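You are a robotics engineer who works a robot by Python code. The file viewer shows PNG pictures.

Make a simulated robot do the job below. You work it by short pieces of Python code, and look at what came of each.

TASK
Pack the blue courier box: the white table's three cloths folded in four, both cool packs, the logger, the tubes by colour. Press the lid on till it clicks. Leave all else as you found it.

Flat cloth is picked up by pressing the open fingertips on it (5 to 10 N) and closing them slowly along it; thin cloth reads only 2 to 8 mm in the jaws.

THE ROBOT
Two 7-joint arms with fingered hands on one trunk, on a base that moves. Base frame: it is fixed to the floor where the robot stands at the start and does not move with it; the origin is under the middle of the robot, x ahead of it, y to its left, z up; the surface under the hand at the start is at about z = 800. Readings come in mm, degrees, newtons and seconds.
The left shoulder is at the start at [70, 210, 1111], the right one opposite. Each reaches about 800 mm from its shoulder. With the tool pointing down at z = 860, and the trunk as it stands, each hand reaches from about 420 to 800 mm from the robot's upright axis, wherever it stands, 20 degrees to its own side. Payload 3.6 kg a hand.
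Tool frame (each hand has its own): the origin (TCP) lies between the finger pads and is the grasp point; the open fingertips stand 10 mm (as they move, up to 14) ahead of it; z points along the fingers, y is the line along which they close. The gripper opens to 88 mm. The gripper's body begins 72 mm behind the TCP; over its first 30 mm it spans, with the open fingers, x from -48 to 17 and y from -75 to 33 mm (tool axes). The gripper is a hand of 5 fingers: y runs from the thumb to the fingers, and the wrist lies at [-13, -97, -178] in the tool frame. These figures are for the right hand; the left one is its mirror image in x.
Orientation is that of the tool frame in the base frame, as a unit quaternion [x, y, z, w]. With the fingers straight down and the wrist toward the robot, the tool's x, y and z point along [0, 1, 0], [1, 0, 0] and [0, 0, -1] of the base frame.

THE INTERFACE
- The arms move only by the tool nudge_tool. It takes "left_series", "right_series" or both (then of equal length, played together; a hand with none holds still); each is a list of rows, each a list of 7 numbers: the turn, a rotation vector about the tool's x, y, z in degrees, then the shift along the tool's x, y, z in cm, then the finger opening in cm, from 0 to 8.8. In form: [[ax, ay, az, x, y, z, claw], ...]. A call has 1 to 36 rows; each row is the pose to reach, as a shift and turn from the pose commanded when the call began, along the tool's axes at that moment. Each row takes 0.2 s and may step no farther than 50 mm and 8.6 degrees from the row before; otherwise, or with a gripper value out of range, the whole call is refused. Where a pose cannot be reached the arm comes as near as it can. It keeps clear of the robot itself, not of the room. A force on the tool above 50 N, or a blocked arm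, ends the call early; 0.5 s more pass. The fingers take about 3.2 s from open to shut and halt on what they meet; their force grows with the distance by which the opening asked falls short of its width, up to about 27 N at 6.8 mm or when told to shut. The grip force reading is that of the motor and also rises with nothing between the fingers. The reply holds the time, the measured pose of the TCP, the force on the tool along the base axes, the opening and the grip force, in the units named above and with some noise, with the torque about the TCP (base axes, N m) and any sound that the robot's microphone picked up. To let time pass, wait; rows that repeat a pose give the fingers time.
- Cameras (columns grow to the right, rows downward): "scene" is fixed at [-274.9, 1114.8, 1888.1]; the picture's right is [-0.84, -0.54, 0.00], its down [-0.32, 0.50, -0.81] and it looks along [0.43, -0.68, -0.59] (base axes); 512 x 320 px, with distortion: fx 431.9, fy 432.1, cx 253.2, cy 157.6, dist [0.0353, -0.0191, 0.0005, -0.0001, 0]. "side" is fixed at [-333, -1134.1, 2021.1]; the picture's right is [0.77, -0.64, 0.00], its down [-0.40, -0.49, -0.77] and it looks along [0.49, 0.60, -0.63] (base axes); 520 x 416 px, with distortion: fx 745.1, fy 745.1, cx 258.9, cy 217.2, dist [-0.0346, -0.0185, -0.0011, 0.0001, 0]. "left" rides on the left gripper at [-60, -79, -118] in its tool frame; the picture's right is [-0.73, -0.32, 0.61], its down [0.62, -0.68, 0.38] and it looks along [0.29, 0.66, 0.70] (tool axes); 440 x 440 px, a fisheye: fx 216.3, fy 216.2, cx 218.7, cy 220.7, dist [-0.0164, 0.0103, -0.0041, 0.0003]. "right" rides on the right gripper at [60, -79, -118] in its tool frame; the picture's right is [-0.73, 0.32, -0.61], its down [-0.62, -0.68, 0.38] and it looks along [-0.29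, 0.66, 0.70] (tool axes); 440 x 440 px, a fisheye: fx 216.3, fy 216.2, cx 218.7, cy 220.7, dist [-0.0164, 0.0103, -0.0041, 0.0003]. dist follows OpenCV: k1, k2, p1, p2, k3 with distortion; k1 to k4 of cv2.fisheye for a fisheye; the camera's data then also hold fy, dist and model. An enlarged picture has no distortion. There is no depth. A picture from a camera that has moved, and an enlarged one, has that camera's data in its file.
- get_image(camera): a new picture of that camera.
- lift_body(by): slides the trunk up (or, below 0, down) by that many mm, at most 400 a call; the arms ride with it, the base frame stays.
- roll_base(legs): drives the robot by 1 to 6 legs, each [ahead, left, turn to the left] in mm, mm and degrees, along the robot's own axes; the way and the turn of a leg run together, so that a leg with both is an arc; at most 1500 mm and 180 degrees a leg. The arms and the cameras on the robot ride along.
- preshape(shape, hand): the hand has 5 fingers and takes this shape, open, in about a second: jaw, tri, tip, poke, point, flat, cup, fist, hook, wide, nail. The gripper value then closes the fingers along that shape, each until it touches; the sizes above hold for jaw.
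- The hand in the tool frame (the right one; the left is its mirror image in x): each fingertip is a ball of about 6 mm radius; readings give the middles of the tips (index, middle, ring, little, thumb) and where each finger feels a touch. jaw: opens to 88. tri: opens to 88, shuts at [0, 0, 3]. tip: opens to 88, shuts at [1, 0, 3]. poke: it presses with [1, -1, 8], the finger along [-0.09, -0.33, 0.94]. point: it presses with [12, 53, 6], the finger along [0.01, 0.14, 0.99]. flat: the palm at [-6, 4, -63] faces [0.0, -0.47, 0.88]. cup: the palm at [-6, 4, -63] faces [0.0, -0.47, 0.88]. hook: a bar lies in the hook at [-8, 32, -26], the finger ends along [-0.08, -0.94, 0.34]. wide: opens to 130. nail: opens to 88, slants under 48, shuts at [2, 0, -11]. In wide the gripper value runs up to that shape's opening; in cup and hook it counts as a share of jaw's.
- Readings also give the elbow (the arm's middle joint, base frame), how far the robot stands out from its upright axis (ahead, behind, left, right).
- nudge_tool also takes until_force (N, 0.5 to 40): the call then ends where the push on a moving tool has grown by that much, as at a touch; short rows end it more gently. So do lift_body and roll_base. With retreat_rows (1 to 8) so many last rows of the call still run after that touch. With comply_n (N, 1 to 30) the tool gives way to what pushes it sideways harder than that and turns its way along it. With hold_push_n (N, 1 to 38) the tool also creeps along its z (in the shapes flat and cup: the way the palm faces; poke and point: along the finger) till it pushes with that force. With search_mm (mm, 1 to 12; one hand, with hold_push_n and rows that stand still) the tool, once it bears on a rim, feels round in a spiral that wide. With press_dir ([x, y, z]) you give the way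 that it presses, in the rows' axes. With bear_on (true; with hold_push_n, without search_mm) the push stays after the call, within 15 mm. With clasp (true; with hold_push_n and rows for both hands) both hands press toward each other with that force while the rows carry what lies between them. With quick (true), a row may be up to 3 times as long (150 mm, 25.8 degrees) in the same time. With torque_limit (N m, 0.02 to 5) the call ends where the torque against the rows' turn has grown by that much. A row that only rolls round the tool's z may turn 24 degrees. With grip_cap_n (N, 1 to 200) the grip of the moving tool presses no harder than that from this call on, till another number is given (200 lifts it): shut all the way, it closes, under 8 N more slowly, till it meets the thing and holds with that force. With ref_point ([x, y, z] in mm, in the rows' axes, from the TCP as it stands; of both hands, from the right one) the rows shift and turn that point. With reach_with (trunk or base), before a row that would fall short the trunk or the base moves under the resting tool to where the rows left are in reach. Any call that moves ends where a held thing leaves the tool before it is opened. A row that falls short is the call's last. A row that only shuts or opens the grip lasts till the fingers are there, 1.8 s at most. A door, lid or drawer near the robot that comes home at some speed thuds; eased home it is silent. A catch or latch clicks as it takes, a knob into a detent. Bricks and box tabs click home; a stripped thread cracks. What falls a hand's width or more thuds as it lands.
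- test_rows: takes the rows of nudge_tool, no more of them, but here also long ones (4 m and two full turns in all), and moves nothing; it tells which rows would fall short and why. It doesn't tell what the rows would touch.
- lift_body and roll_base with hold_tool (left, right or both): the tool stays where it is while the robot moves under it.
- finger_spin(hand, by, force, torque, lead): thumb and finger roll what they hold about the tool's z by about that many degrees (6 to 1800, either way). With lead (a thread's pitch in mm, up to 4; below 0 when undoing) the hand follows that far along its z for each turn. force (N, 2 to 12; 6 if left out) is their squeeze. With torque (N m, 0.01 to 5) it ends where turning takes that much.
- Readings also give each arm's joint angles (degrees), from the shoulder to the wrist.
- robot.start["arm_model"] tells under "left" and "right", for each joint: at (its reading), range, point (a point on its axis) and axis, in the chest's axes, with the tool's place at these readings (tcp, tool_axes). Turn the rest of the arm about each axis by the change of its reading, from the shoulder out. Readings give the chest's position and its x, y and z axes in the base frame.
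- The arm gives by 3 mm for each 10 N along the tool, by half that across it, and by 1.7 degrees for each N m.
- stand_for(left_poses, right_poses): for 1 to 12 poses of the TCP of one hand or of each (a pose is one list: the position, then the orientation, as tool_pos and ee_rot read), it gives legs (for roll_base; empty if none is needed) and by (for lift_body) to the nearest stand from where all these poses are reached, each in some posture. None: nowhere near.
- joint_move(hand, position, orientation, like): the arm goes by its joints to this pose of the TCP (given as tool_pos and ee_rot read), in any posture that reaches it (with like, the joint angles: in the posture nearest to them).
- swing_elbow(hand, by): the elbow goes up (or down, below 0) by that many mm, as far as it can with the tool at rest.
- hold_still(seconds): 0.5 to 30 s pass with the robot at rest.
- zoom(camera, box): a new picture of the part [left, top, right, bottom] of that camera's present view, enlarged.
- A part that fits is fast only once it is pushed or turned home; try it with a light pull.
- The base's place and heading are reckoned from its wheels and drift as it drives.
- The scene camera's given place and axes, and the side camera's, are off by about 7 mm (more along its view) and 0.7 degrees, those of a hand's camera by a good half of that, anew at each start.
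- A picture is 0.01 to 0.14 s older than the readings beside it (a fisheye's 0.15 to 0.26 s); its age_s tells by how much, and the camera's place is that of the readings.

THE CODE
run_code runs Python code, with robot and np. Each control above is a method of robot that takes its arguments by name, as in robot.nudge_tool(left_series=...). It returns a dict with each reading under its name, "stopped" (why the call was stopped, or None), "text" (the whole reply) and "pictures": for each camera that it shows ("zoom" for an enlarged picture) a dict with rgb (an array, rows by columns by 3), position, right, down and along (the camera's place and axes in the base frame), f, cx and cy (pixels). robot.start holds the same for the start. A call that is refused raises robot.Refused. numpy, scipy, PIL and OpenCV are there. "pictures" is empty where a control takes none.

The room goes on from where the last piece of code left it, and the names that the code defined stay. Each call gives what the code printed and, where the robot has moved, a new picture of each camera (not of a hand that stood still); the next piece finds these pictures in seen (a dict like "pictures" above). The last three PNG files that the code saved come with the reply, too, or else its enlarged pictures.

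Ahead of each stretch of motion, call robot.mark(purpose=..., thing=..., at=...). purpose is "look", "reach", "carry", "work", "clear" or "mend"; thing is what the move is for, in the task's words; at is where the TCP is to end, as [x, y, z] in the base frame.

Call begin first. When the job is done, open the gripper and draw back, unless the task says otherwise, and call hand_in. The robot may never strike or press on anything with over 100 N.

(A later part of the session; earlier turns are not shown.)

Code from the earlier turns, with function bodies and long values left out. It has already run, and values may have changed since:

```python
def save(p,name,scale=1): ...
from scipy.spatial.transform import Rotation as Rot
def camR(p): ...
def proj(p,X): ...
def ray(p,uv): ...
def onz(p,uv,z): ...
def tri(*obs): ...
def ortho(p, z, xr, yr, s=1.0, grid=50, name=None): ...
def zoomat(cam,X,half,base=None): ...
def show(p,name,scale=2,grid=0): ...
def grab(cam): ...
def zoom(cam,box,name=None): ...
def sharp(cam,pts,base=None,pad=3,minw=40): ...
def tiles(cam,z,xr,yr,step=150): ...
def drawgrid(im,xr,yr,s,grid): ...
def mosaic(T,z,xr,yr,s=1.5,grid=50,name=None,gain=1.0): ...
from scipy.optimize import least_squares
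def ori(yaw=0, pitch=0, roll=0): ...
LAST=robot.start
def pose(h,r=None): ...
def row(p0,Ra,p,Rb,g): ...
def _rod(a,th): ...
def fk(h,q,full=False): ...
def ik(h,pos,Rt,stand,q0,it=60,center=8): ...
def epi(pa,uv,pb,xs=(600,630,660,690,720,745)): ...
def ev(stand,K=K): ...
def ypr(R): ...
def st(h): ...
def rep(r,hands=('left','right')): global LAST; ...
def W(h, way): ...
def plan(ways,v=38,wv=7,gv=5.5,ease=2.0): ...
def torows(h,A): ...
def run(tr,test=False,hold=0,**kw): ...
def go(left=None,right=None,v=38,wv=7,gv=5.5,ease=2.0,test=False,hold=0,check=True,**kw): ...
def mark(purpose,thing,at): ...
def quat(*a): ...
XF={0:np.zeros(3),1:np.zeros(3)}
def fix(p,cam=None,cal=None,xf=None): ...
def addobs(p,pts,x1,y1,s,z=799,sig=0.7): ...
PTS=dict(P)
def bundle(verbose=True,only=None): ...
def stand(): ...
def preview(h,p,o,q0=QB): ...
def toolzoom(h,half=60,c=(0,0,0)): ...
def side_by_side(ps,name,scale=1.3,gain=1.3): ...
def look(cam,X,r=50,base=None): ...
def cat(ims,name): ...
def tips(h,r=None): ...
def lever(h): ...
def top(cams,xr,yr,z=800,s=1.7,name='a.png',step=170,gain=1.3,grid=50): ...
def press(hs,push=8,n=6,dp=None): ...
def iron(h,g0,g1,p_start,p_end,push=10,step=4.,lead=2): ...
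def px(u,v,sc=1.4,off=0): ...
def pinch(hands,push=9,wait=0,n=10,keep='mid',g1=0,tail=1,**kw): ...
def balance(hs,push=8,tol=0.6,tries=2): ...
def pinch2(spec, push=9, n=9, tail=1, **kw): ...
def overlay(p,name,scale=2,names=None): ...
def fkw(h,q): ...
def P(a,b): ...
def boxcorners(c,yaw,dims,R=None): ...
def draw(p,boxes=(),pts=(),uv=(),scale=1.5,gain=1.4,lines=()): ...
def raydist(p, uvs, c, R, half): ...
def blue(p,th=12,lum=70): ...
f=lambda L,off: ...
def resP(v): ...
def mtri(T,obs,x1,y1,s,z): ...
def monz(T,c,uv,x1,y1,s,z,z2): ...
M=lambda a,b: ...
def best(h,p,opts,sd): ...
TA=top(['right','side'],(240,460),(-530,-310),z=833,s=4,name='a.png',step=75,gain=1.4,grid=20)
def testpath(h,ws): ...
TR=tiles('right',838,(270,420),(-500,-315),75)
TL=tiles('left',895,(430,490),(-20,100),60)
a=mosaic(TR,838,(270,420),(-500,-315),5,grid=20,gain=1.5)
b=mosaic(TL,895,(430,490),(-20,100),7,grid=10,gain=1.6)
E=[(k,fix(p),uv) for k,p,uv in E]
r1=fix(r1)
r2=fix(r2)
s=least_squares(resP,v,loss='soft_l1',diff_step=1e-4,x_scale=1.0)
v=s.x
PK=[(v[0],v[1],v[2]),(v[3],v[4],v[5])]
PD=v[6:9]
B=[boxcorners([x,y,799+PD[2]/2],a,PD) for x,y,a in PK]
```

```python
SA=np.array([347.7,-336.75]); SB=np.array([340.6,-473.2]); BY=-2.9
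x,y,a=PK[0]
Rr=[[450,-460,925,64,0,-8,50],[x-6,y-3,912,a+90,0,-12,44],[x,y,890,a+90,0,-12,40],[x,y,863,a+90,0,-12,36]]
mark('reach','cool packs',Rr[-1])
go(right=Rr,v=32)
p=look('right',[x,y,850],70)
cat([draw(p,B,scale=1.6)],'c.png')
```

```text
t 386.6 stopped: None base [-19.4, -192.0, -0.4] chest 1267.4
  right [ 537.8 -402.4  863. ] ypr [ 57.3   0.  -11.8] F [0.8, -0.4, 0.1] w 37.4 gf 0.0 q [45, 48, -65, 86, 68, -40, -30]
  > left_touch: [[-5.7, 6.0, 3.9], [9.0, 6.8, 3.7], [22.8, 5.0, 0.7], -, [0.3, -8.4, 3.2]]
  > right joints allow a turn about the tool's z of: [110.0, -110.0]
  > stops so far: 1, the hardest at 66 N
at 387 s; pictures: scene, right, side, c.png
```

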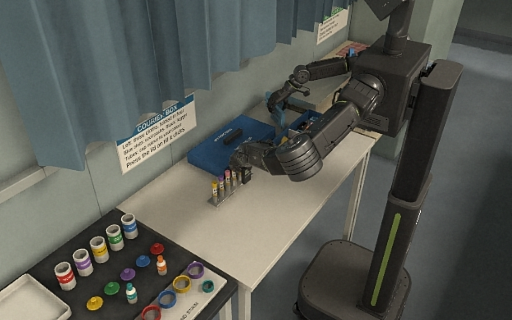

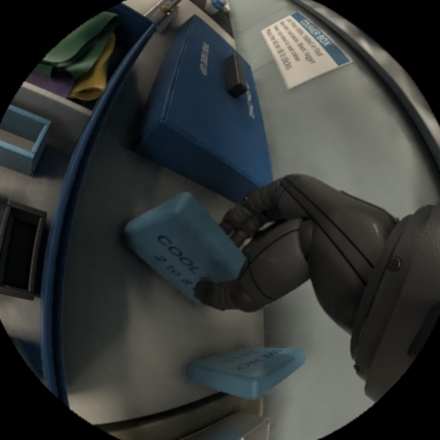

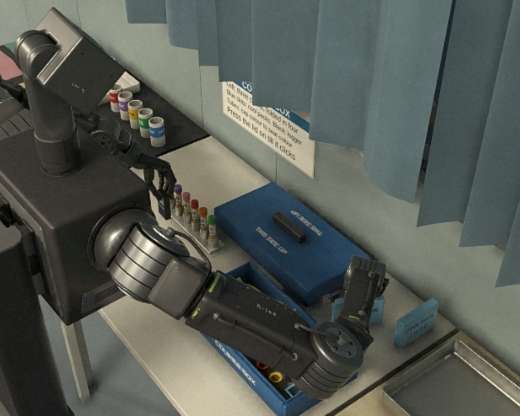

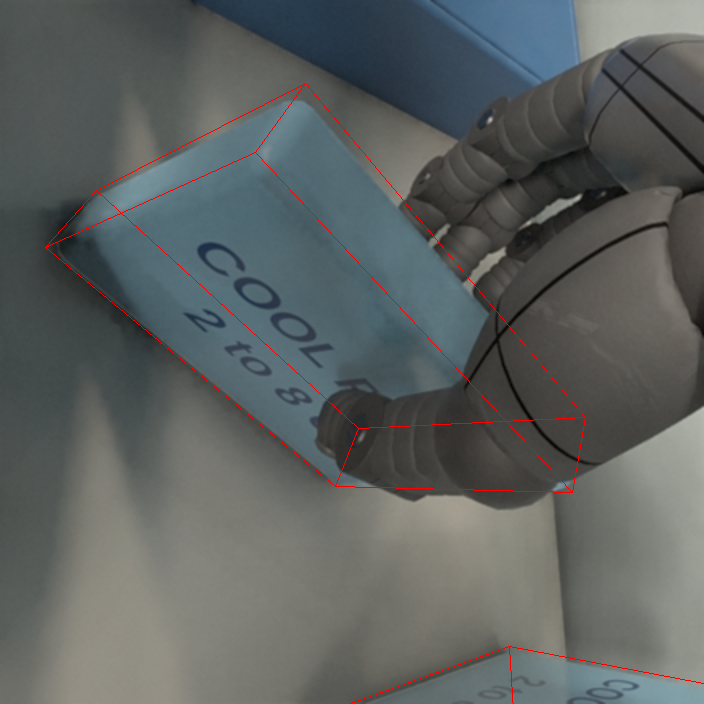

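```python
go(right=[[x,y,863,a+90,0,-12,8]],gv=5,ease=0.5,hold=2,grip_cap_n=20)
print(LAST['right_fingertips'])
PH=pose('right')
Rr=[[534,-401,890,a+90,0,-12],[508,-392,932,62,0,-12],[430,-358,942,78,0,-12],[358,-338,934,86,0,-12],[SA[0],SA[1],913,BY+90,0,-12]]
mark('carry','cool packs',[SA[0],SA[1],867])
go(right=Rr,v=30)
def held(h,P0,c0,R0_):
    p,R=pose(h); Rr_=R@P0[1].T; return p+Rr_@(np.array(c0)-P0[0]), Rr_@R0_
c,Rk=held('right',PH,[x,y,799+PD[2]/2],Rot.from_euler('z',a,degrees=True).as_matrix())
def rect(c,L,Wd,z,ang):
    R=Rot.from_euler('z',ang,degrees=True).as_matrix(); return [np.r_[c,z]+R@np.array([i*L/2,j*Wd/2,0]) for i,j in((1,1),(1,-1),(-1,-1),(-1,1),(1,1))]
pA=look('right',[SA[0],SA[1],855],75); pB=look('left',[SA[0],SA[1],860],80); pC=look('side',[SA[0],SA[1],860],80)
cat([draw(p,[boxcorners(c,0,PD,Rk)],lines=[rect(SA,114,23,832.7,BY)],scale=1.4,gain=1.6) for p in (pA,pB,pC)],'c.png')
```

```text
t 389.1 stopped: None base [-19.4, -192.0, -0.4] chest 1267.4
  right [ 537.4 -403.1  863.1] ypr [ 57.3   0.1 -11.9] F [0.8, -0.8, 1.2] w 20.7 gf 20.0 q [45, 48, -65, 87, 68, -40, -30]
  > left_mean force: [-1.05, 0.76, -0.34]
  > left_touch: [[-3.9, 8.0, 3.8], [7.9, 5.4, 4.4], [23.3, 3.6, -0.2], -, [-0.6, -8.8, 3.4]]
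  > right_mean force: [0.67, -0.87, 1.25]
  > right_touch: [[5.2, 12.7, 2.5], [-9.2, 12.4, 1.9], [-22.9, 11.2, -0.2], [-35.7, 11.0, -9.6], [1.3, -7.1, 0.7]]
  > right joints allow a turn about the tool's z of: [120.0, -110.0]
  > stops so far: 1, the hardest at 66 N
[[5.0, 16.0, 1.5], [-9.0, 16.8, 2.4], [-22.3, 16.0, -0.3], [-36.2, 16.1, -10.5], [1.0, -11.4, 1.2]]
t 391.9 stopped: None base [-19.4, -192.0, -0.4] chest 1267.4
  right [ 347.2 -336.8  912.7] ypr [ 87.1  -0.4 -12.2] F [0.8, -0.2, -2.1] w 20.3 gf 20.1 q [37, 64, -68, 127, 67, -44, -36]
  > left_touch: [[-4.3, 8.0, 3.6], [7.7, 5.8, 4.5], [23.2, 4.7, 0.4], -, [0.9, -8.8, 2.4]]
  > right_touch: [[4.9, 13.1, 1.4], [-8.9, 12.1, 2.3], [-22.1, 12.1, -0.2], [-34.9, 10.9, -8.6], [-0.5, -8.1, 0.9]]
  > right joints allow a turn about the tool's z of: [130.0, -200.0]
  > stops so far: 1, the hardest at 66 N
at 392 s; pictures: scene, right, side, c.png
```

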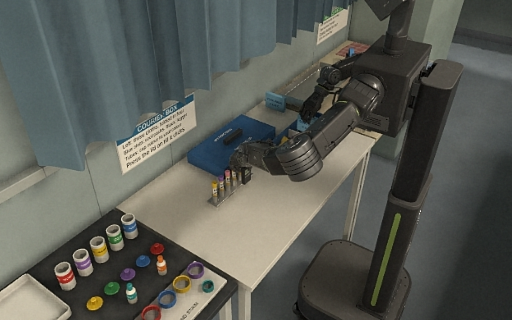

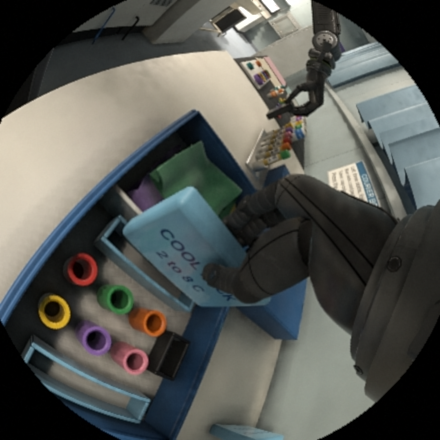

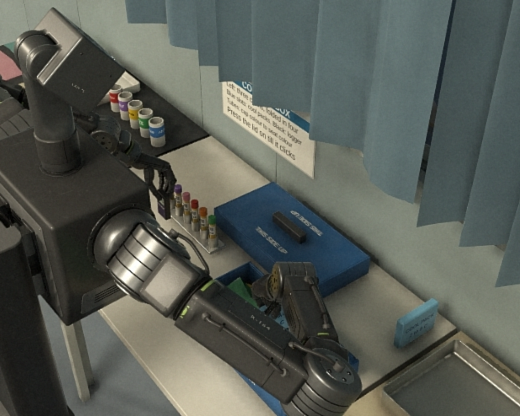

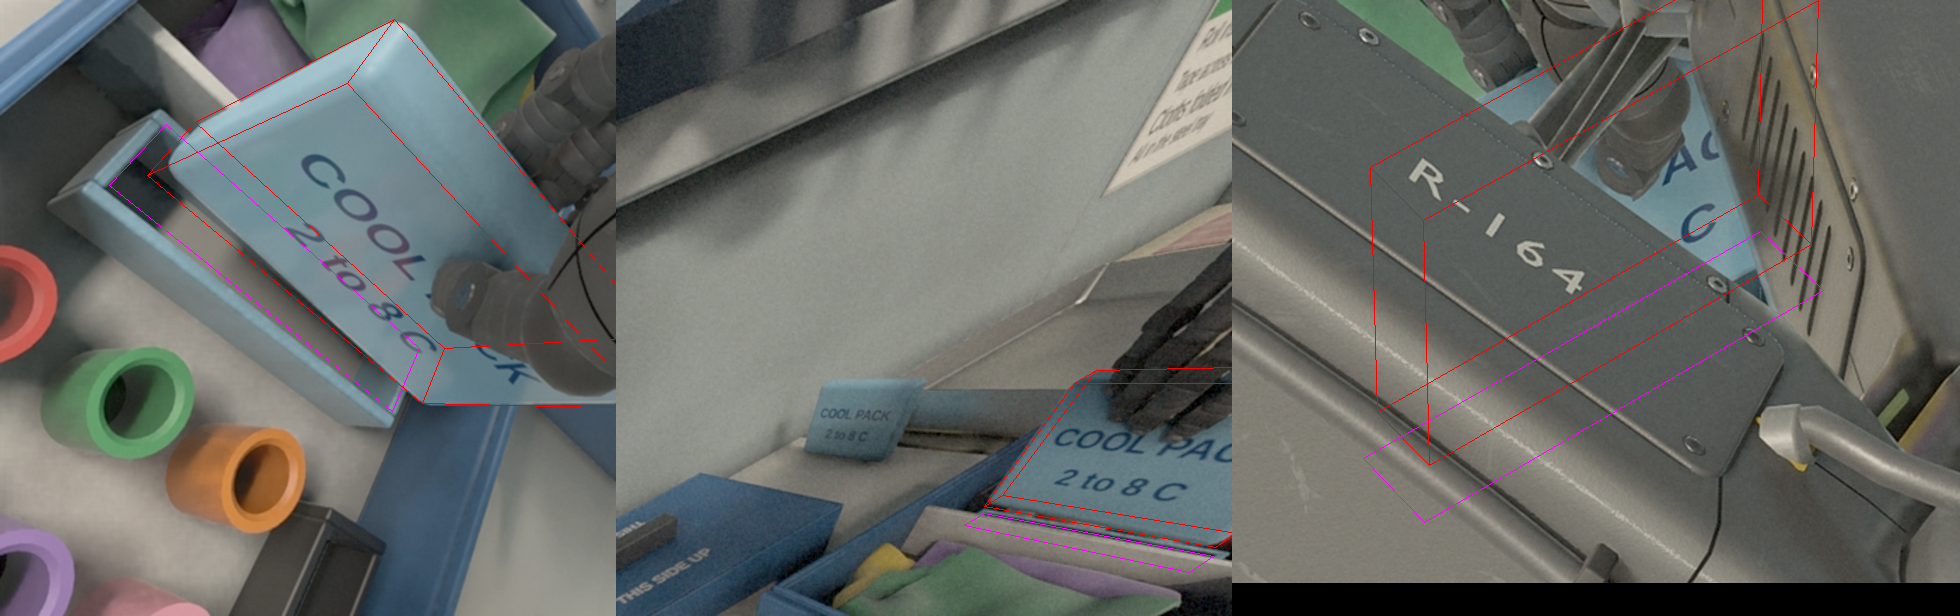

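```python
pA=look('right',[335,-338,880],78); pB=look('left',[SA[0],SA[1],885],72)
cat([draw(p,scale=2.1,gain=1.6) for p in (pA,pB)],'c.png')
```

```text
at 392 s; pictures: c.png
```

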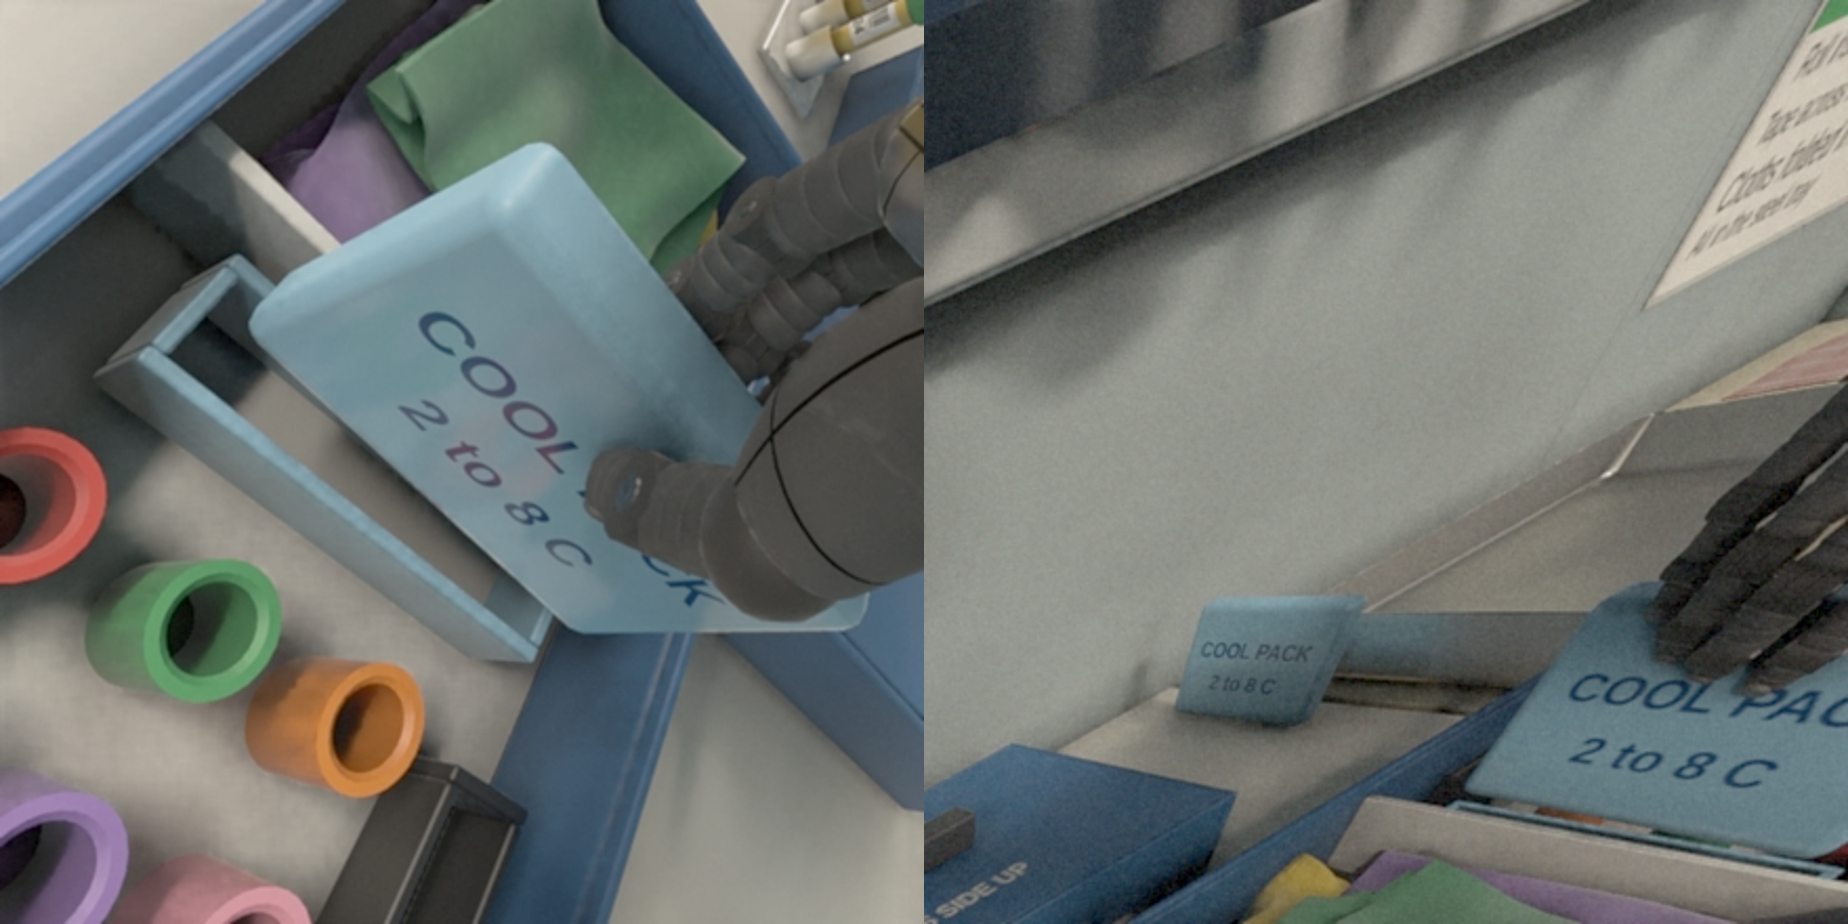

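```python
def fitbox(obs,c0,R0_,dims,r,sp=(3,3,2),sr=(3,3,4)):
    def res(w):
        R=Rot.from_rotvec(np.radians(w[3:])).as_matrix()@R0_; out=[]
        for p,uv,sg in obs: out+=list((raydist(p,uv,c0+w[:3],R,np.array(dims)/2-r)-r)/sg)
        return np.r_[out,w[:3]/sp,w[3:]/sr]
    s=least_squares(res,np.full(6,.01),loss='soft_l1',diff_step=None,x_scale=1.0,jac=lambda w:np.array([(res(w+.2*e)-res(w-.2*e))/.4 for e in np.eye(6)]).T)
    w=s.x; sd=np.sqrt(np.diag(np.linalg.inv(s.jac.T@s.jac)))
    print('d',w.round(2),'sd',sd.round(2),'res',s.fun[:-6].round(1))
    return c0+w[:3],Rot.from_rotvec(np.radians(w[3:])).as_matrix()@R0_
g=lambda L,off:[px(u,v,2.1,off) for u,v in L]
obs=[(pA,g([(300,268),(400,214),(500,158),(575,172),(640,258),(740,381),(270,358),(400,475),(540,609),(600,633),(750,632),(830,631),(262,300),(865,610)],0),0.3),
     (pB,g([(1490,748),(1540,680),(1580,622),(1500,801),(1650,831),(1790,858),(1630,585)],924),0.8)]
c2,R2=fitbox(obs,c,Rk,[109,19.6,79],3)
print(c2,Rot.from_matrix(R2).as_euler('zyx',degrees=True))
cat([draw(p,[boxcorners(c2,0,[109,19.6,79],R2)],lines=[rect(SA,114,23,832.7,BY)],scale=2.1,gain=1.6) for p in (pA,pB)],'c.png')
```

```text
d [ 0.8  1.5 -0.4 -1.1 -0.2 -2.1] sd [0.2 0.2 0.3 0.3 0.3 0.3] res [-0.3 -0.2  0.7  0.1 -1.3 -0.3 -0.4 -0.5  3.8 -0.4 -0.1 -0.4  1.4  0.6
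  1.5  1.2  2.  -0.2 -0.2 -0.4  1.3]
[ 348.1 -335.2  887.5] [-5.  -0.4 -1.7]
at 392 s; pictures: c.png
```

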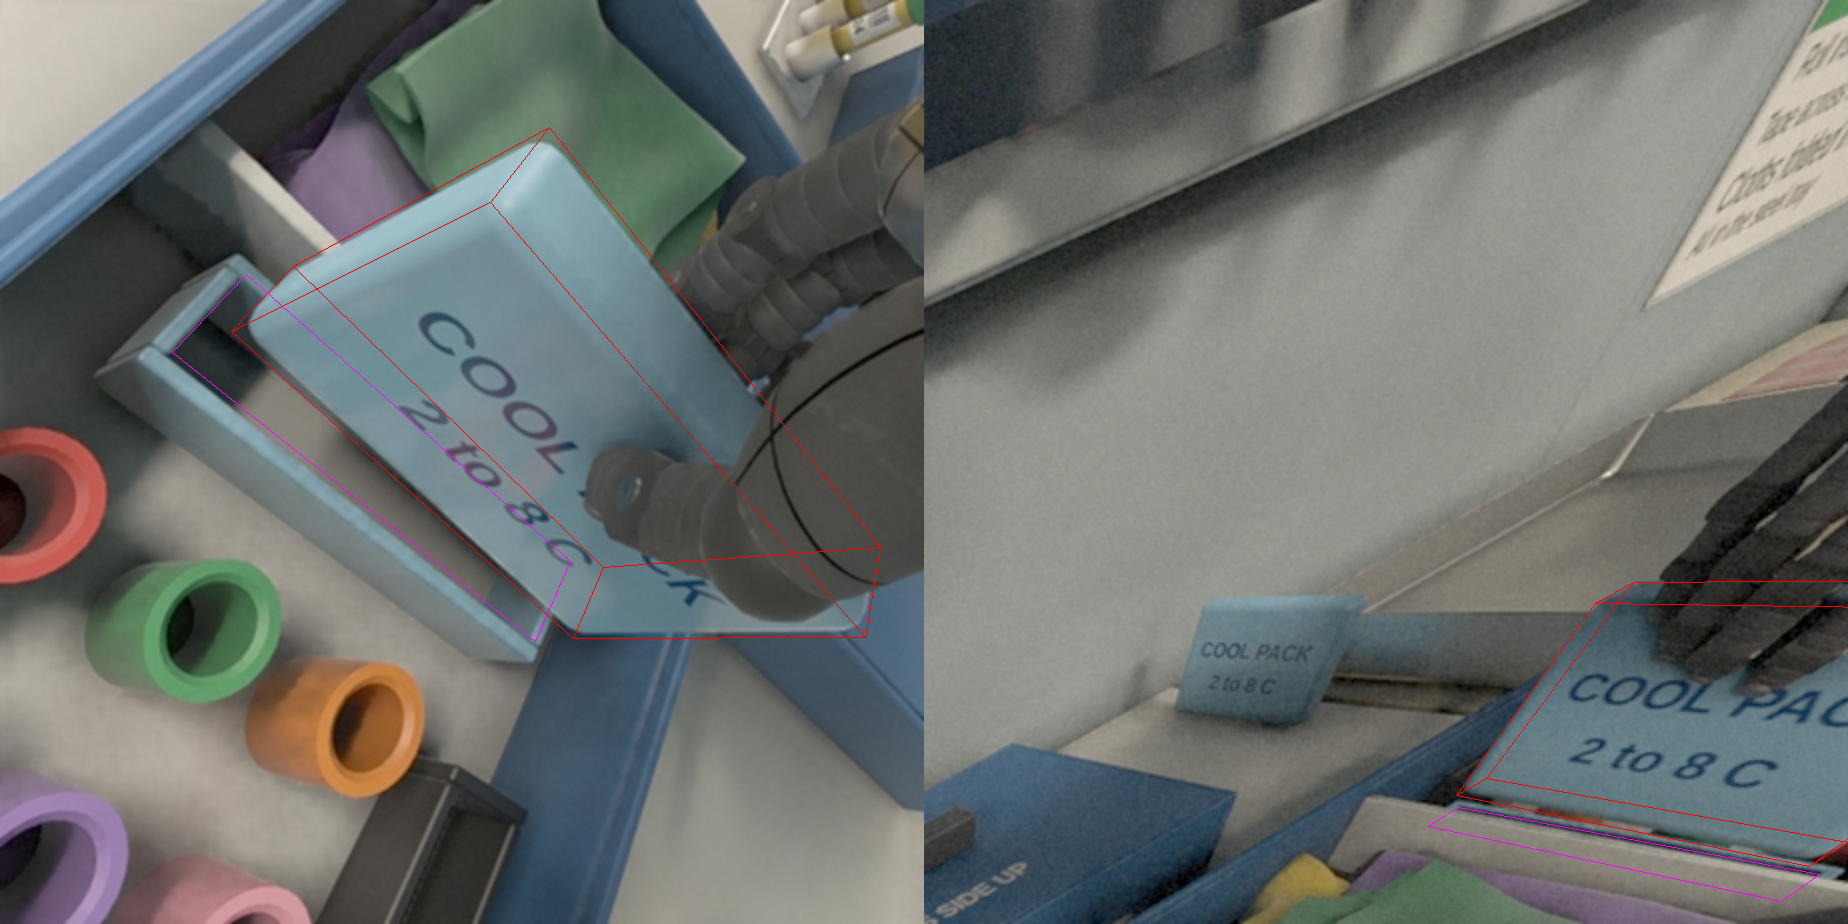

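```python
def toolfor(h,c,Rk,ct,Rt):
    p,R=pose(h); D=Rt@Rk.T; pn=np.array(ct)+D@(p-c); return np.r_[pn,ypr(D@R)]
Rz=lambda a:Rot.from_euler('z',a,degrees=True).as_matrix()
w1=toolfor('right',c2,R2,[*SA,876],Rz(BY)); w2=toolfor('right',c2,R2,[*SA,840],Rz(BY)); print(w1,w2)
go(right=[list(w1),list(w2)],v=12,ease=1,until_force=5)
```

```text
[ 347.1 -339.1  901.1   89.2    1.3  -11.7] [ 347.1 -339.1  865.1   89.2    1.3  -11.7]
t 394.5 stopped: stopped in row 5 (right hand): the force on the tool changed by as much as was asked; the commanded pose now lies on the row's line, as far along as the tool got base [-19.4, -192.0, -0.4] chest 1267.2
  right [ 347.2 -339.1  871.1] ypr [ 89.1   1.  -11.6] F [-0.5, -0.1, 0.2] w 19.8 gf 20.1 q [36, 62, -72, 120, 70, -38, -45]
  > left_touch: [[-6.0, 7.0, 4.3], [10.2, 6.6, 3.6], [23.3, 6.4, 0.3], -, [1.1, -9.6, 2.6]]
  > right_touch: [[4.6, 12.1, 2.4], [-7.6, 12.5, 2.3], [-23.4, 11.1, 0.5], [-34.8, 10.9, -9.4], [0.4, -7.9, 1.7]]
  > right joints allow a turn about the tool's z of: [140.0, -190.0]
  > stops so far: 1, the hardest at 66 N
  > stopped in row 5 (right hand): the force on the tool changed by as much as was asked; the commanded pose now lies on the row's line, as far along as the tool got
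at 395 s; pictures: scene, right, side
```

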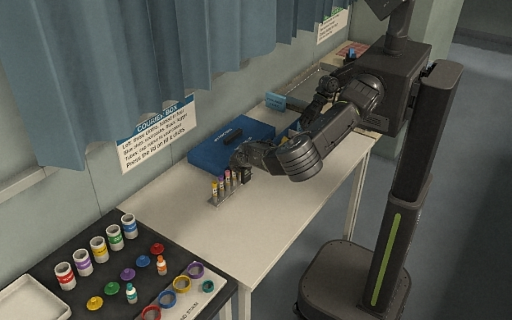

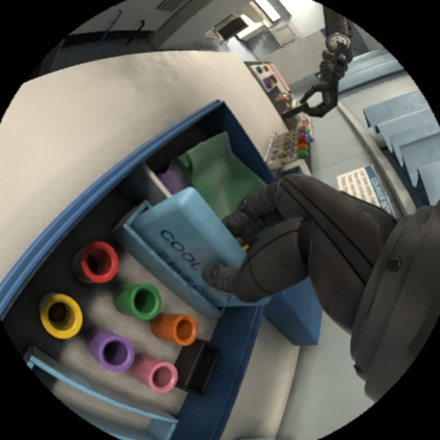

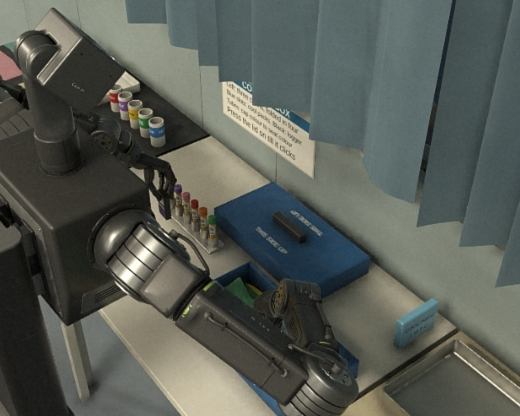

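```python
def zat(p,X0,xy):
    o=p['position']; d=np.array(X0)-o; t=(np.array(xy)-o[:2])@d[:2]/(d[:2]@d[:2]); return o+t*d
# mosaic of stand 3 was drawn in the frame of that time; redo it in the present frame
a=mosaic(TA['right'],806,(370,440),(-490,-310),5,grid=10,gain=1.6); b=mosaic(TA['side'],806,(370,440),(-490,-310),5,grid=10,gain=1.6)
cat([a,b],'a.png'); print(PTS['A_fl'],PTS['B_fl'])
```

```text
[ 405.1 -328.2  833.1] [ 397.9 -464.5  833.1]
at 395 s; pictures: a.png
```

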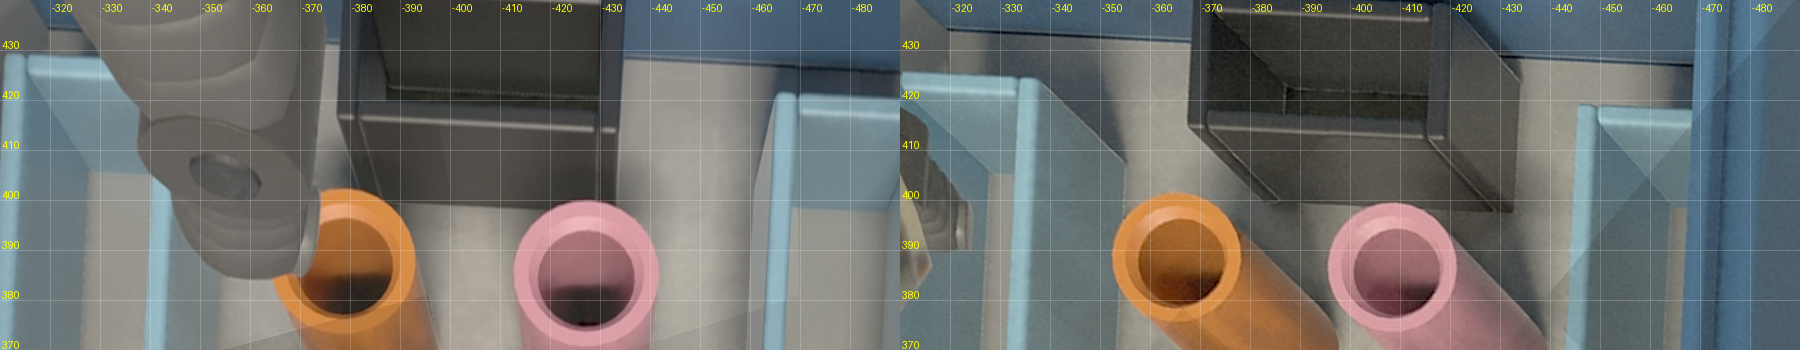

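```python
x,y,a=PK[1]
s0=st('right')
Rr=[[*s0[:6],33],[s0[0],s0[1]-1,905,88,0,-13,38],[400,-410,925,87,0,-15,44],[480,-497,908,a+90,0,-17,46],[535,-505.5,878,a+90,0,-17,46],[x-8,y-1.6,865,a+90,0,-17,42],[x,y-2,862,a+90,0,-17,38]]
tr=plan({'right':Rr},32); q=LAST['right_joint angles']; sd=stand()
for w in tr['right'][::2]:
    q,e,m,el=ik('right',w[:3],ori(*w[3:6]),sd,q,it=20,center=1); t,R,ax,pt=fk('right',q,True); off=np.array([sd[0]+4,sd[1],sd[3]])
    print(w[:3].round(),'wrist',(pt[5]+off).round(),'elbow',el.round(),np.round(q).astype(int).tolist(),round(e))
go(right=Rr,v=32,test=True)
```

```text
[ 347. -339.  871.] wrist [ 324. -436. 1046.] elbow [ 150. -661. 1136.] [36, 62, -72, 119, 70, -38, -45] 0
[ 347. -339.  871.] wrist [ 324. -436. 1046.] elbow [ 151. -661. 1136.] [36, 62, -72, 119, 70, -38, -45] 0
[ 347. -339.  871.] wrist [ 324. -436. 1046.] elbow [ 151. -661. 1136.] [36, 62, -72, 119, 70, -38, -45] 0
[ 350. -344.  910.] wrist [ 319. -437. 1086.] elbow [ 147. -671. 1154.] [38, 65, -70, 126, 68, -42, -38] 0
[ 390. -398.  924.] wrist [ 355. -491. 1100.] elbow [ 140. -683. 1179.] [42, 70, -68, 118, 85, -41, -55] 0
[ 430. -452.  922.] wrist [ 391. -544. 1096.] elbow [ 141. -684. 1183.] [43, 70, -66, 106, 100, -43, -74] 0
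[ 473. -494.  910.] wrist [ 431. -586. 1084.] elbow [ 158. -673. 1171.] [45, 66, -64, 91, 108, -49, -88] 0
[ 525. -505.  882.] wrist [ 484. -596. 1056.] elbow [ 201. -639. 1144.] [48, 55, -64, 72, 110, -54, -97] 0
[ 590. -508.  867.] wrist [ 548. -599. 1041.] elbow [ 265. -573. 1134.] [56, 38, -63, 41, 111, -62, -110] 0
[ 608. -509.  862.] wrist [ 567. -600. 1036.] elbow [ 297. -529. 1141.] [60, 29, -62, 22, 112, -67, -119] 0
19 rows: ['every row is in reach']
at 395 s; pictures: scene, side
```

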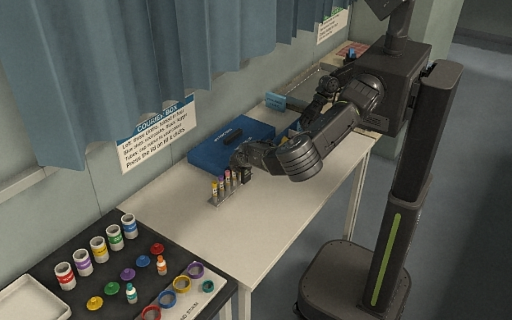

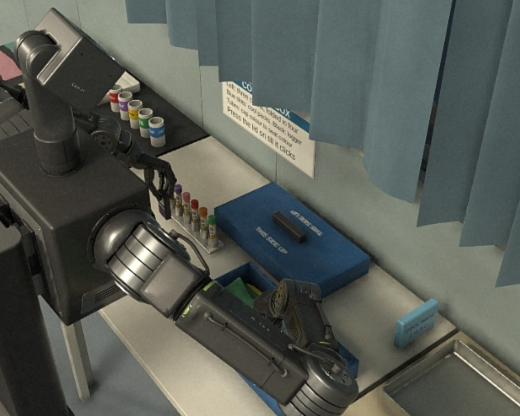

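```python
gx,gy=x-12,y+0.6-2
Rr=[[*s0[:6],33],[s0[0],s0[1]-1,905,88,0,-13,38],[400,-410,925,87,0,-17,44],[480,-497,908,a+90,0,-21,46],[535,-505.5,878,a+90,0,-21,46],[gx-10,gy+.5,865,a+90,0,-21,42],[gx,gy,862,a+90,0,-21,38]]
q,e,m,el=ik('right',Rr[-1][:3],ori(*Rr[-1][3:6]),sd,LAST['right_joint angles']); print(np.round(q))
mark('clear','cool packs',Rr[1])
go(right=Rr[:2],v=30,ease=1)
mark('reach','cool packs',Rr[-1])
go(right=Rr[2:],v=32)
p=look('right',[x,y,850],70)
cat([draw(p,B[1:],scale=1.6)],'c.png')
```

```text
[  56.   39.  -66.   42.  115.  -57. -114.]
t 397.2 stopped: None base [-19.4, -192.0, -0.4] chest 1267.3
  right [ 347.6 -340.3  904.6] ypr [ 88.2   0.2 -13. ] F [-0.1, -0.4, -0.5] w 37.6 gf 0.0 q [37, 65, -70, 126, 68, -41, -39]
  > left_touch: [[-6.2, 7.7, 4.0], [8.8, 6.1, 3.1], [22.6, 5.0, -0.1], -, [0.2, -9.1, 3.9]]
  > right joints allow a turn about the tool's z of: [130.0, -200.0]
  > stops so far: 1, the hardest at 66 N
t 400.4 stopped: None base [-19.4, -192.0, -0.4] chest 1266.6
  right [ 595.8 -509.5  862. ] ypr [ 87.3   0.  -21. ] F [0.1, -0.8, -0.4] w 38.8 gf 0.0 q [53, 39, -60, 44, 110, -59, -112]
  > left_touch: [[-6.2, 7.7, 3.9], [9.6, 6.8, 3.3], [23.6, 5.7, -0.3], -, [0.3, -9.7, 1.2]]
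  > right joints allow a turn about the tool's z of: [50.0, -20.0]
  > stops so far: 1, the hardest at 66 N
at 400 s; pictures: scene, right, side, c.png
```

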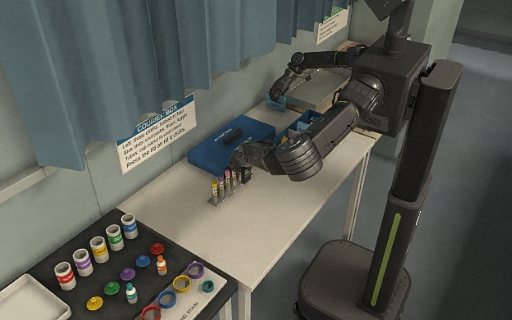

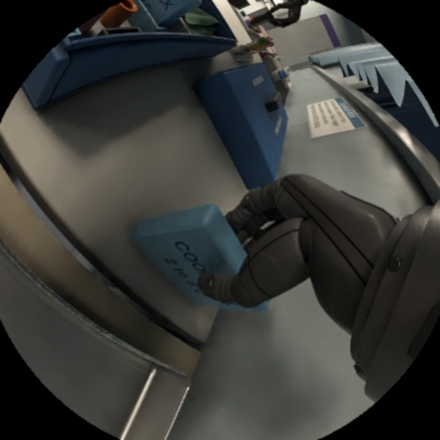

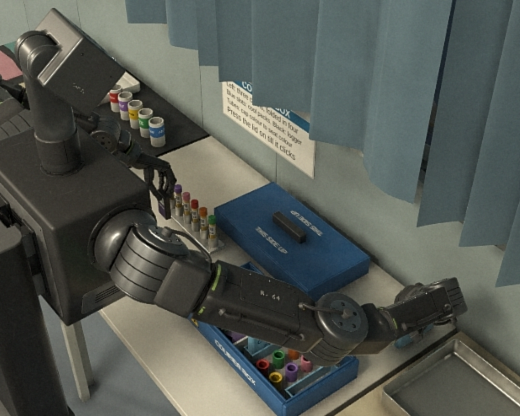

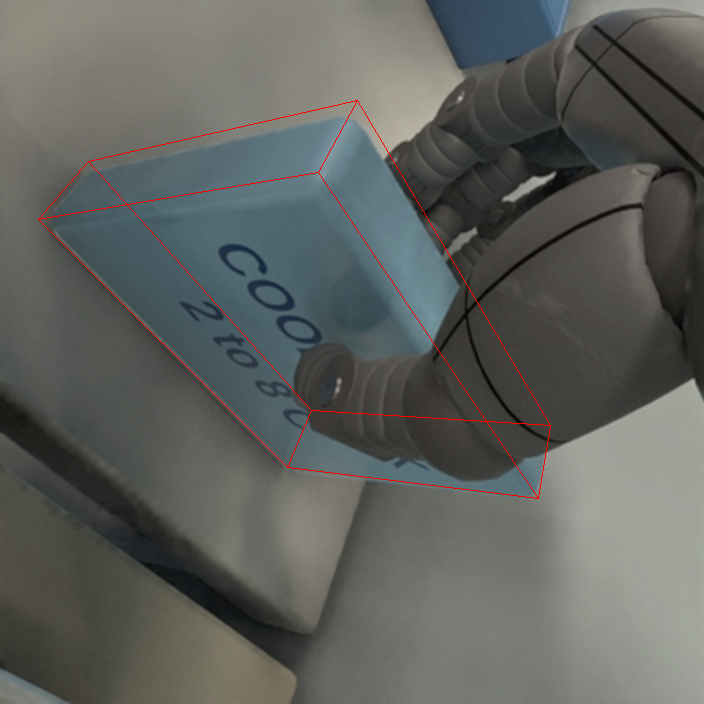

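```python
go(right=[[gx,gy,862,a+90,0,-21,8]],gv=5,ease=0.5,hold=2,grip_cap_n=22)
print(LAST['right_fingertips'])
PH=pose('right')
Rr=[[gx-4,gy+.5,880,a+90,0,-21],[548,-502,906,87.5,0,-21],[498,-493,931,88,0,-21],[425,-483,938,88.5,0,-21],[340,-475.5,932,89,0.5,-21],[SB[0]-12.5,SB[1]-1.8,912,89,1,-21]]
mark('carry','cool packs',[SB[0]-12,SB[1]-2,870])
go(right=Rr,v=30)
c,Rk=held('right',PH,[x,y,799+PD[2]/2],Rz(a))
pA=look('right',[330,-473,880],72); pB=look('side',[SB[0],SB[1],870],72); pC=look('scene',[SB[0],SB[1],880],72)
cat([draw(p,lines=[rect(SB,114,23,832.7,BY)],scale=2.1,gain=1.6) for p in (pA,)]+[draw(pB,[boxcorners(c,0,PD,Rk)],scale=1.0),draw(pC,[boxcorners(c,0,PD,Rk)],scale=0.9)],'c.png')
```

```text
t 403.2 stopped: None base [-19.4, -192.0, -0.4] chest 1266.6
  right [ 596.8 -508.4  862.2] ypr [ 87.2  -0.1 -21. ] F [0.6, -0.6, -0.4] w 17.9 gf 22.4 q [53, 39, -60, 44, 110, -59, -112]
  > left_mean force: [-0.64, 0.81, -0.6]
  > left_touch: [[-6.2, 8.2, 3.5], [8.4, 6.8, 3.6], [22.6, 6.2, -0.4], -, [-0.4, -9.1, 1.4]]
  > right_mean force: [0.49, -0.56, -0.39]
  > right_touch: [[3.7, 13.1, 3.1], [-9.4, 10.9, 2.1], [-22.1, 9.1, 0.0], -, [0.9, -7.9, 1.3]]
  > right joints allow a turn about the tool's z of: [50.0, -20.0]
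  > stops so far: 1, the hardest at 66 N
[[3.6, 15.9, 2.9], [-9.6, 15.7, 2.8], [-23.3, 12.8, 0.5], [-35.8, 13.4, -10.0], [1.9, -11.3, 0.9]]
t 406.5 stopped: None base [-19.4, -192.0, -0.4] chest 1267.3
  right [ 327.7 -474.1  911.7] ypr [ 88.7   0.9 -21. ] F [0.8, -1.3, -2.2] w 17.3 gf 22.3 q [28, 89, -67, 123, 108, -23, -90]
  > left_touch: [[-5.6, 8.2, 4.1], [8.4, 7.4, 3.0], [21.8, 4.6, 0.2], -, [-0.3, -8.8, 2.4]]
  > right_touch: [[4.0, 12.5, 2.1], [-8.8, 11.2, 2.6], [-22.8, 9.1, 1.0], -, [0.2, -8.5, 1.9]]
  > right joints allow a turn about the tool's z of: [20.0, -150.0]
  > stops so far: 1, the hardest at 66 N
at 406 s; pictures: scene, right, side, c.png
```

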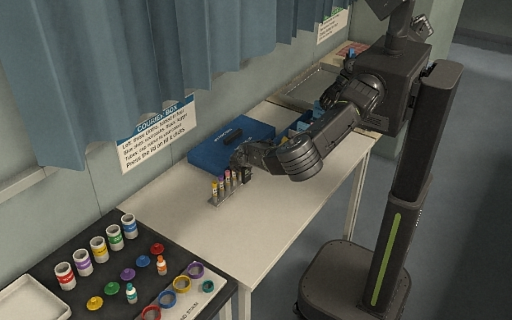

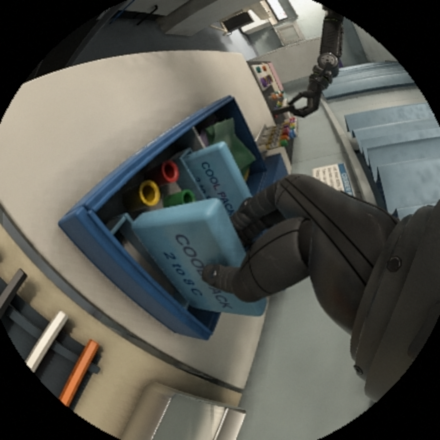

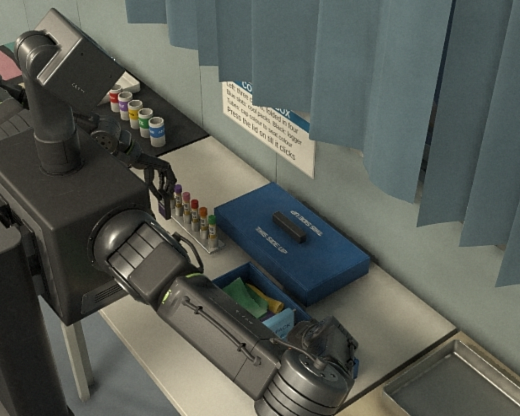

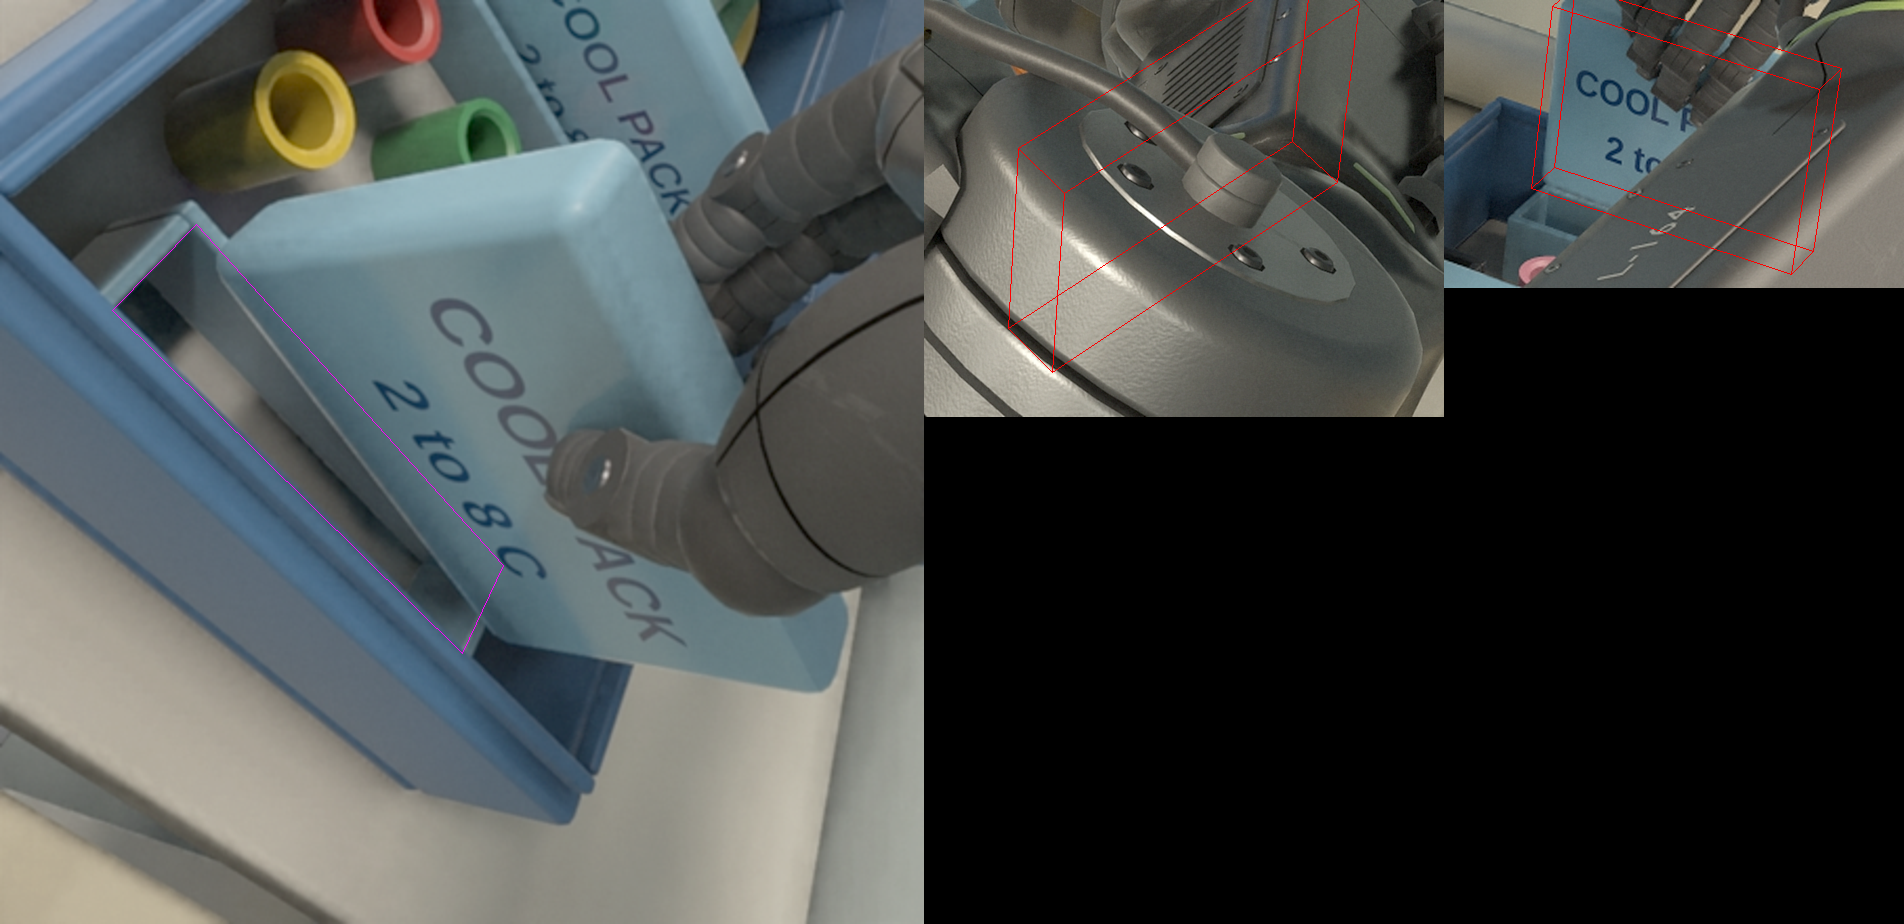

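```python
obs=[(pA,g([(300,196),(430,170),(570,145),(645,172),(690,268),(735,362),(238,298),(350,442),(470,606),(540,648),(680,670),(800,690),(240,227),(846,615),(838,672)],0),0.3)]
c2,R2=fitbox(obs,c,Rk,[109,19.6,79],3,sp=(2,2,1.5),sr=(3,3,6))
print(c2,Rot.from_matrix(R2).as_euler('zyx',degrees=True))
cat([draw(p,[boxcorners(c2,0,[109,19.6,79],R2)],lines=[rect(SB,114,23,832.7,BY)],scale=sc,gain=1.6) for p,sc in ((pA,2.1),(pC,1.8))],'c.png')
w1=toolfor('right',c2,R2,[*SB,876],Rz(BY)); w2=toolfor('right',c2,R2,[*SB,843],Rz(BY)); print(w1,w2)
```

```text
d [-0.1  0.7 -0.5  1.1  1.5 -6.3] sd [0.4 0.3 0.4 0.3 0.3 0.3] res [-0.3  0.1 -0.9 -0.5 -0.4  0.3 -0.4 -1.7  0.5  0.8 -0.3 -0.5  1.7 -0.8
  2.7]
[ 339.1 -471.6  887.3] [-7.7  1.3  2.1]
[ 328.8 -475.8  900.2   93.4   -1.2  -22.3] [ 328.8 -475.8  867.2   93.4   -1.2  -22.3]
at 406 s; pictures: c.png
```

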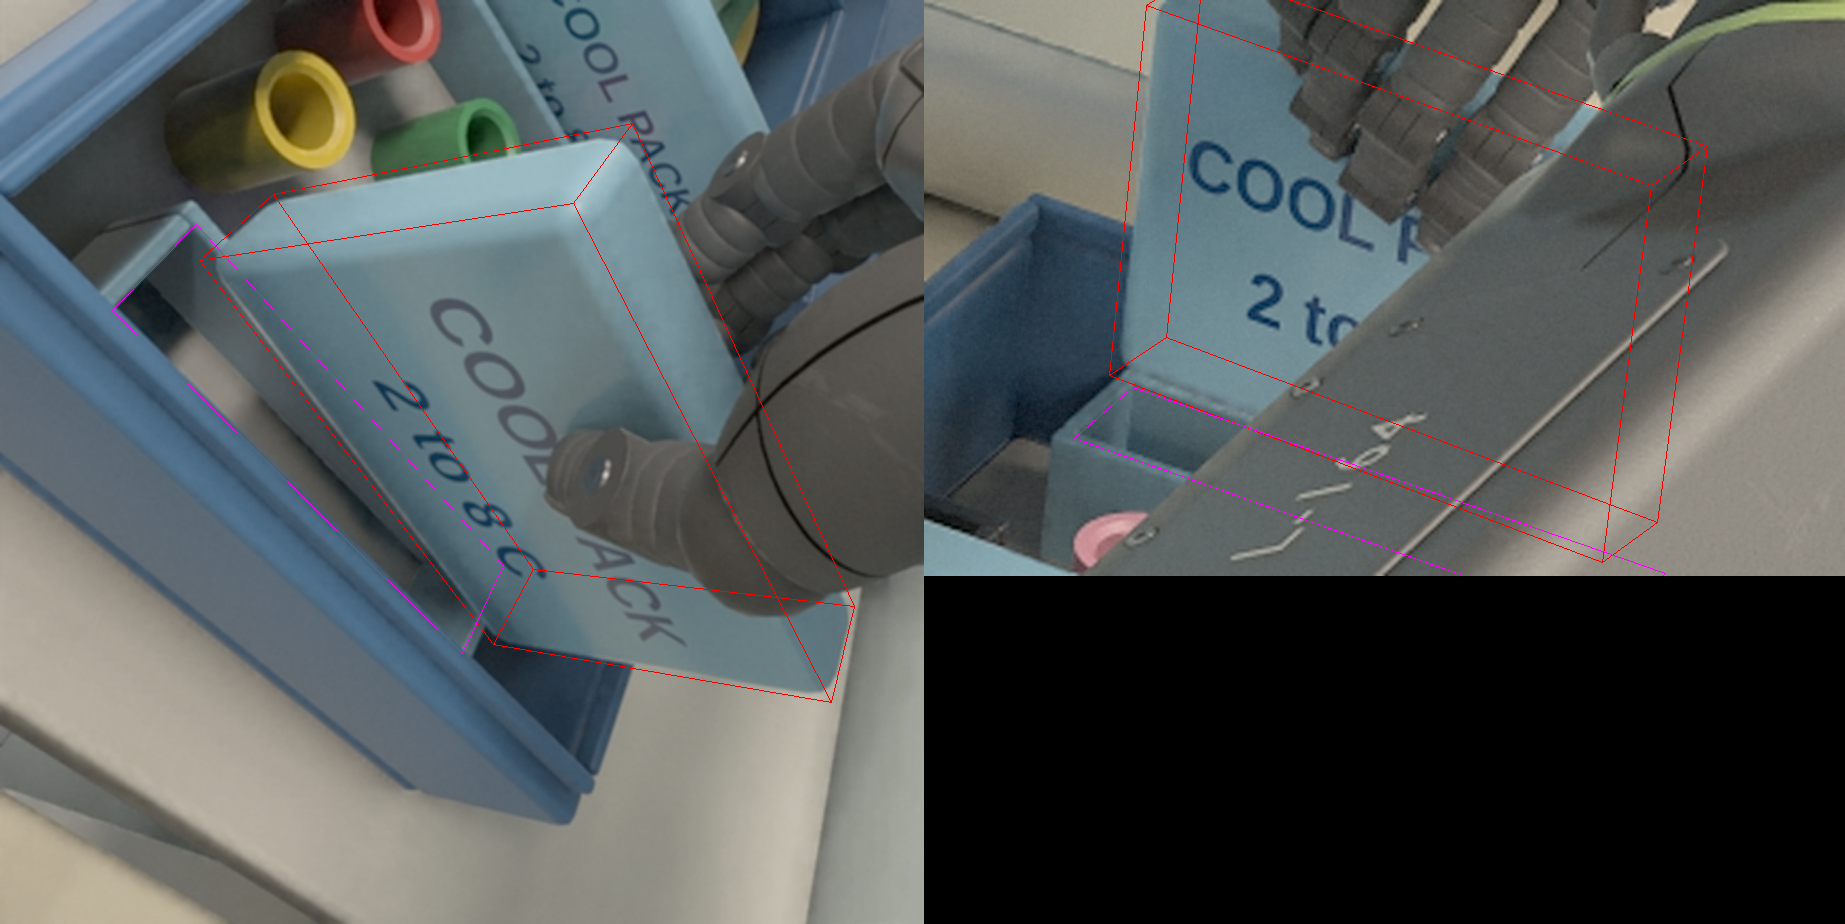

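```python
wa=w1.copy(); wa[2]+=4
go(right=[list(wa),list(w1),list(w2)],v=12,wv=3,ease=1,until_force=5)
```

```text
t 408.2 stopped: stopped in row 4 (right hand): the force on the tool changed by as much as was asked; the commanded pose now lies on the row's line, as far along as the tool got base [-19.4, -192.0, -0.4] chest 1267.2
  right [ 329.1 -475.9  897.6] ypr [ 93.4  -0.9 -22.3] F [0.4, -0.2, -1.9] w 16.7 gf 21.9 q [27, 87, -67, 121, 107, -25, -95]
  > left_touch: [[-6.3, 7.7, 3.7], [9.1, 7.4, 3.1], [22.2, 6.2, -0.4], -, [-0.5, -9.1, 2.4]]
  > right_touch: [[4.3, 12.3, 2.5], [-8.5, 10.7, 1.7], [-23.0, 9.9, 1.2], -, [-1.0, -9.0, 2.0]]
  > right joints allow a turn about the tool's z of: [120.0, -150.0]
  > stops so far: 1, the hardest at 66 N
  > stopped in row 4 (right hand): the force on the tool changed by as much as was asked; the commanded pose now lies on the row's line, as far along as the tool got
at 408 s; pictures: scene, right, side
```

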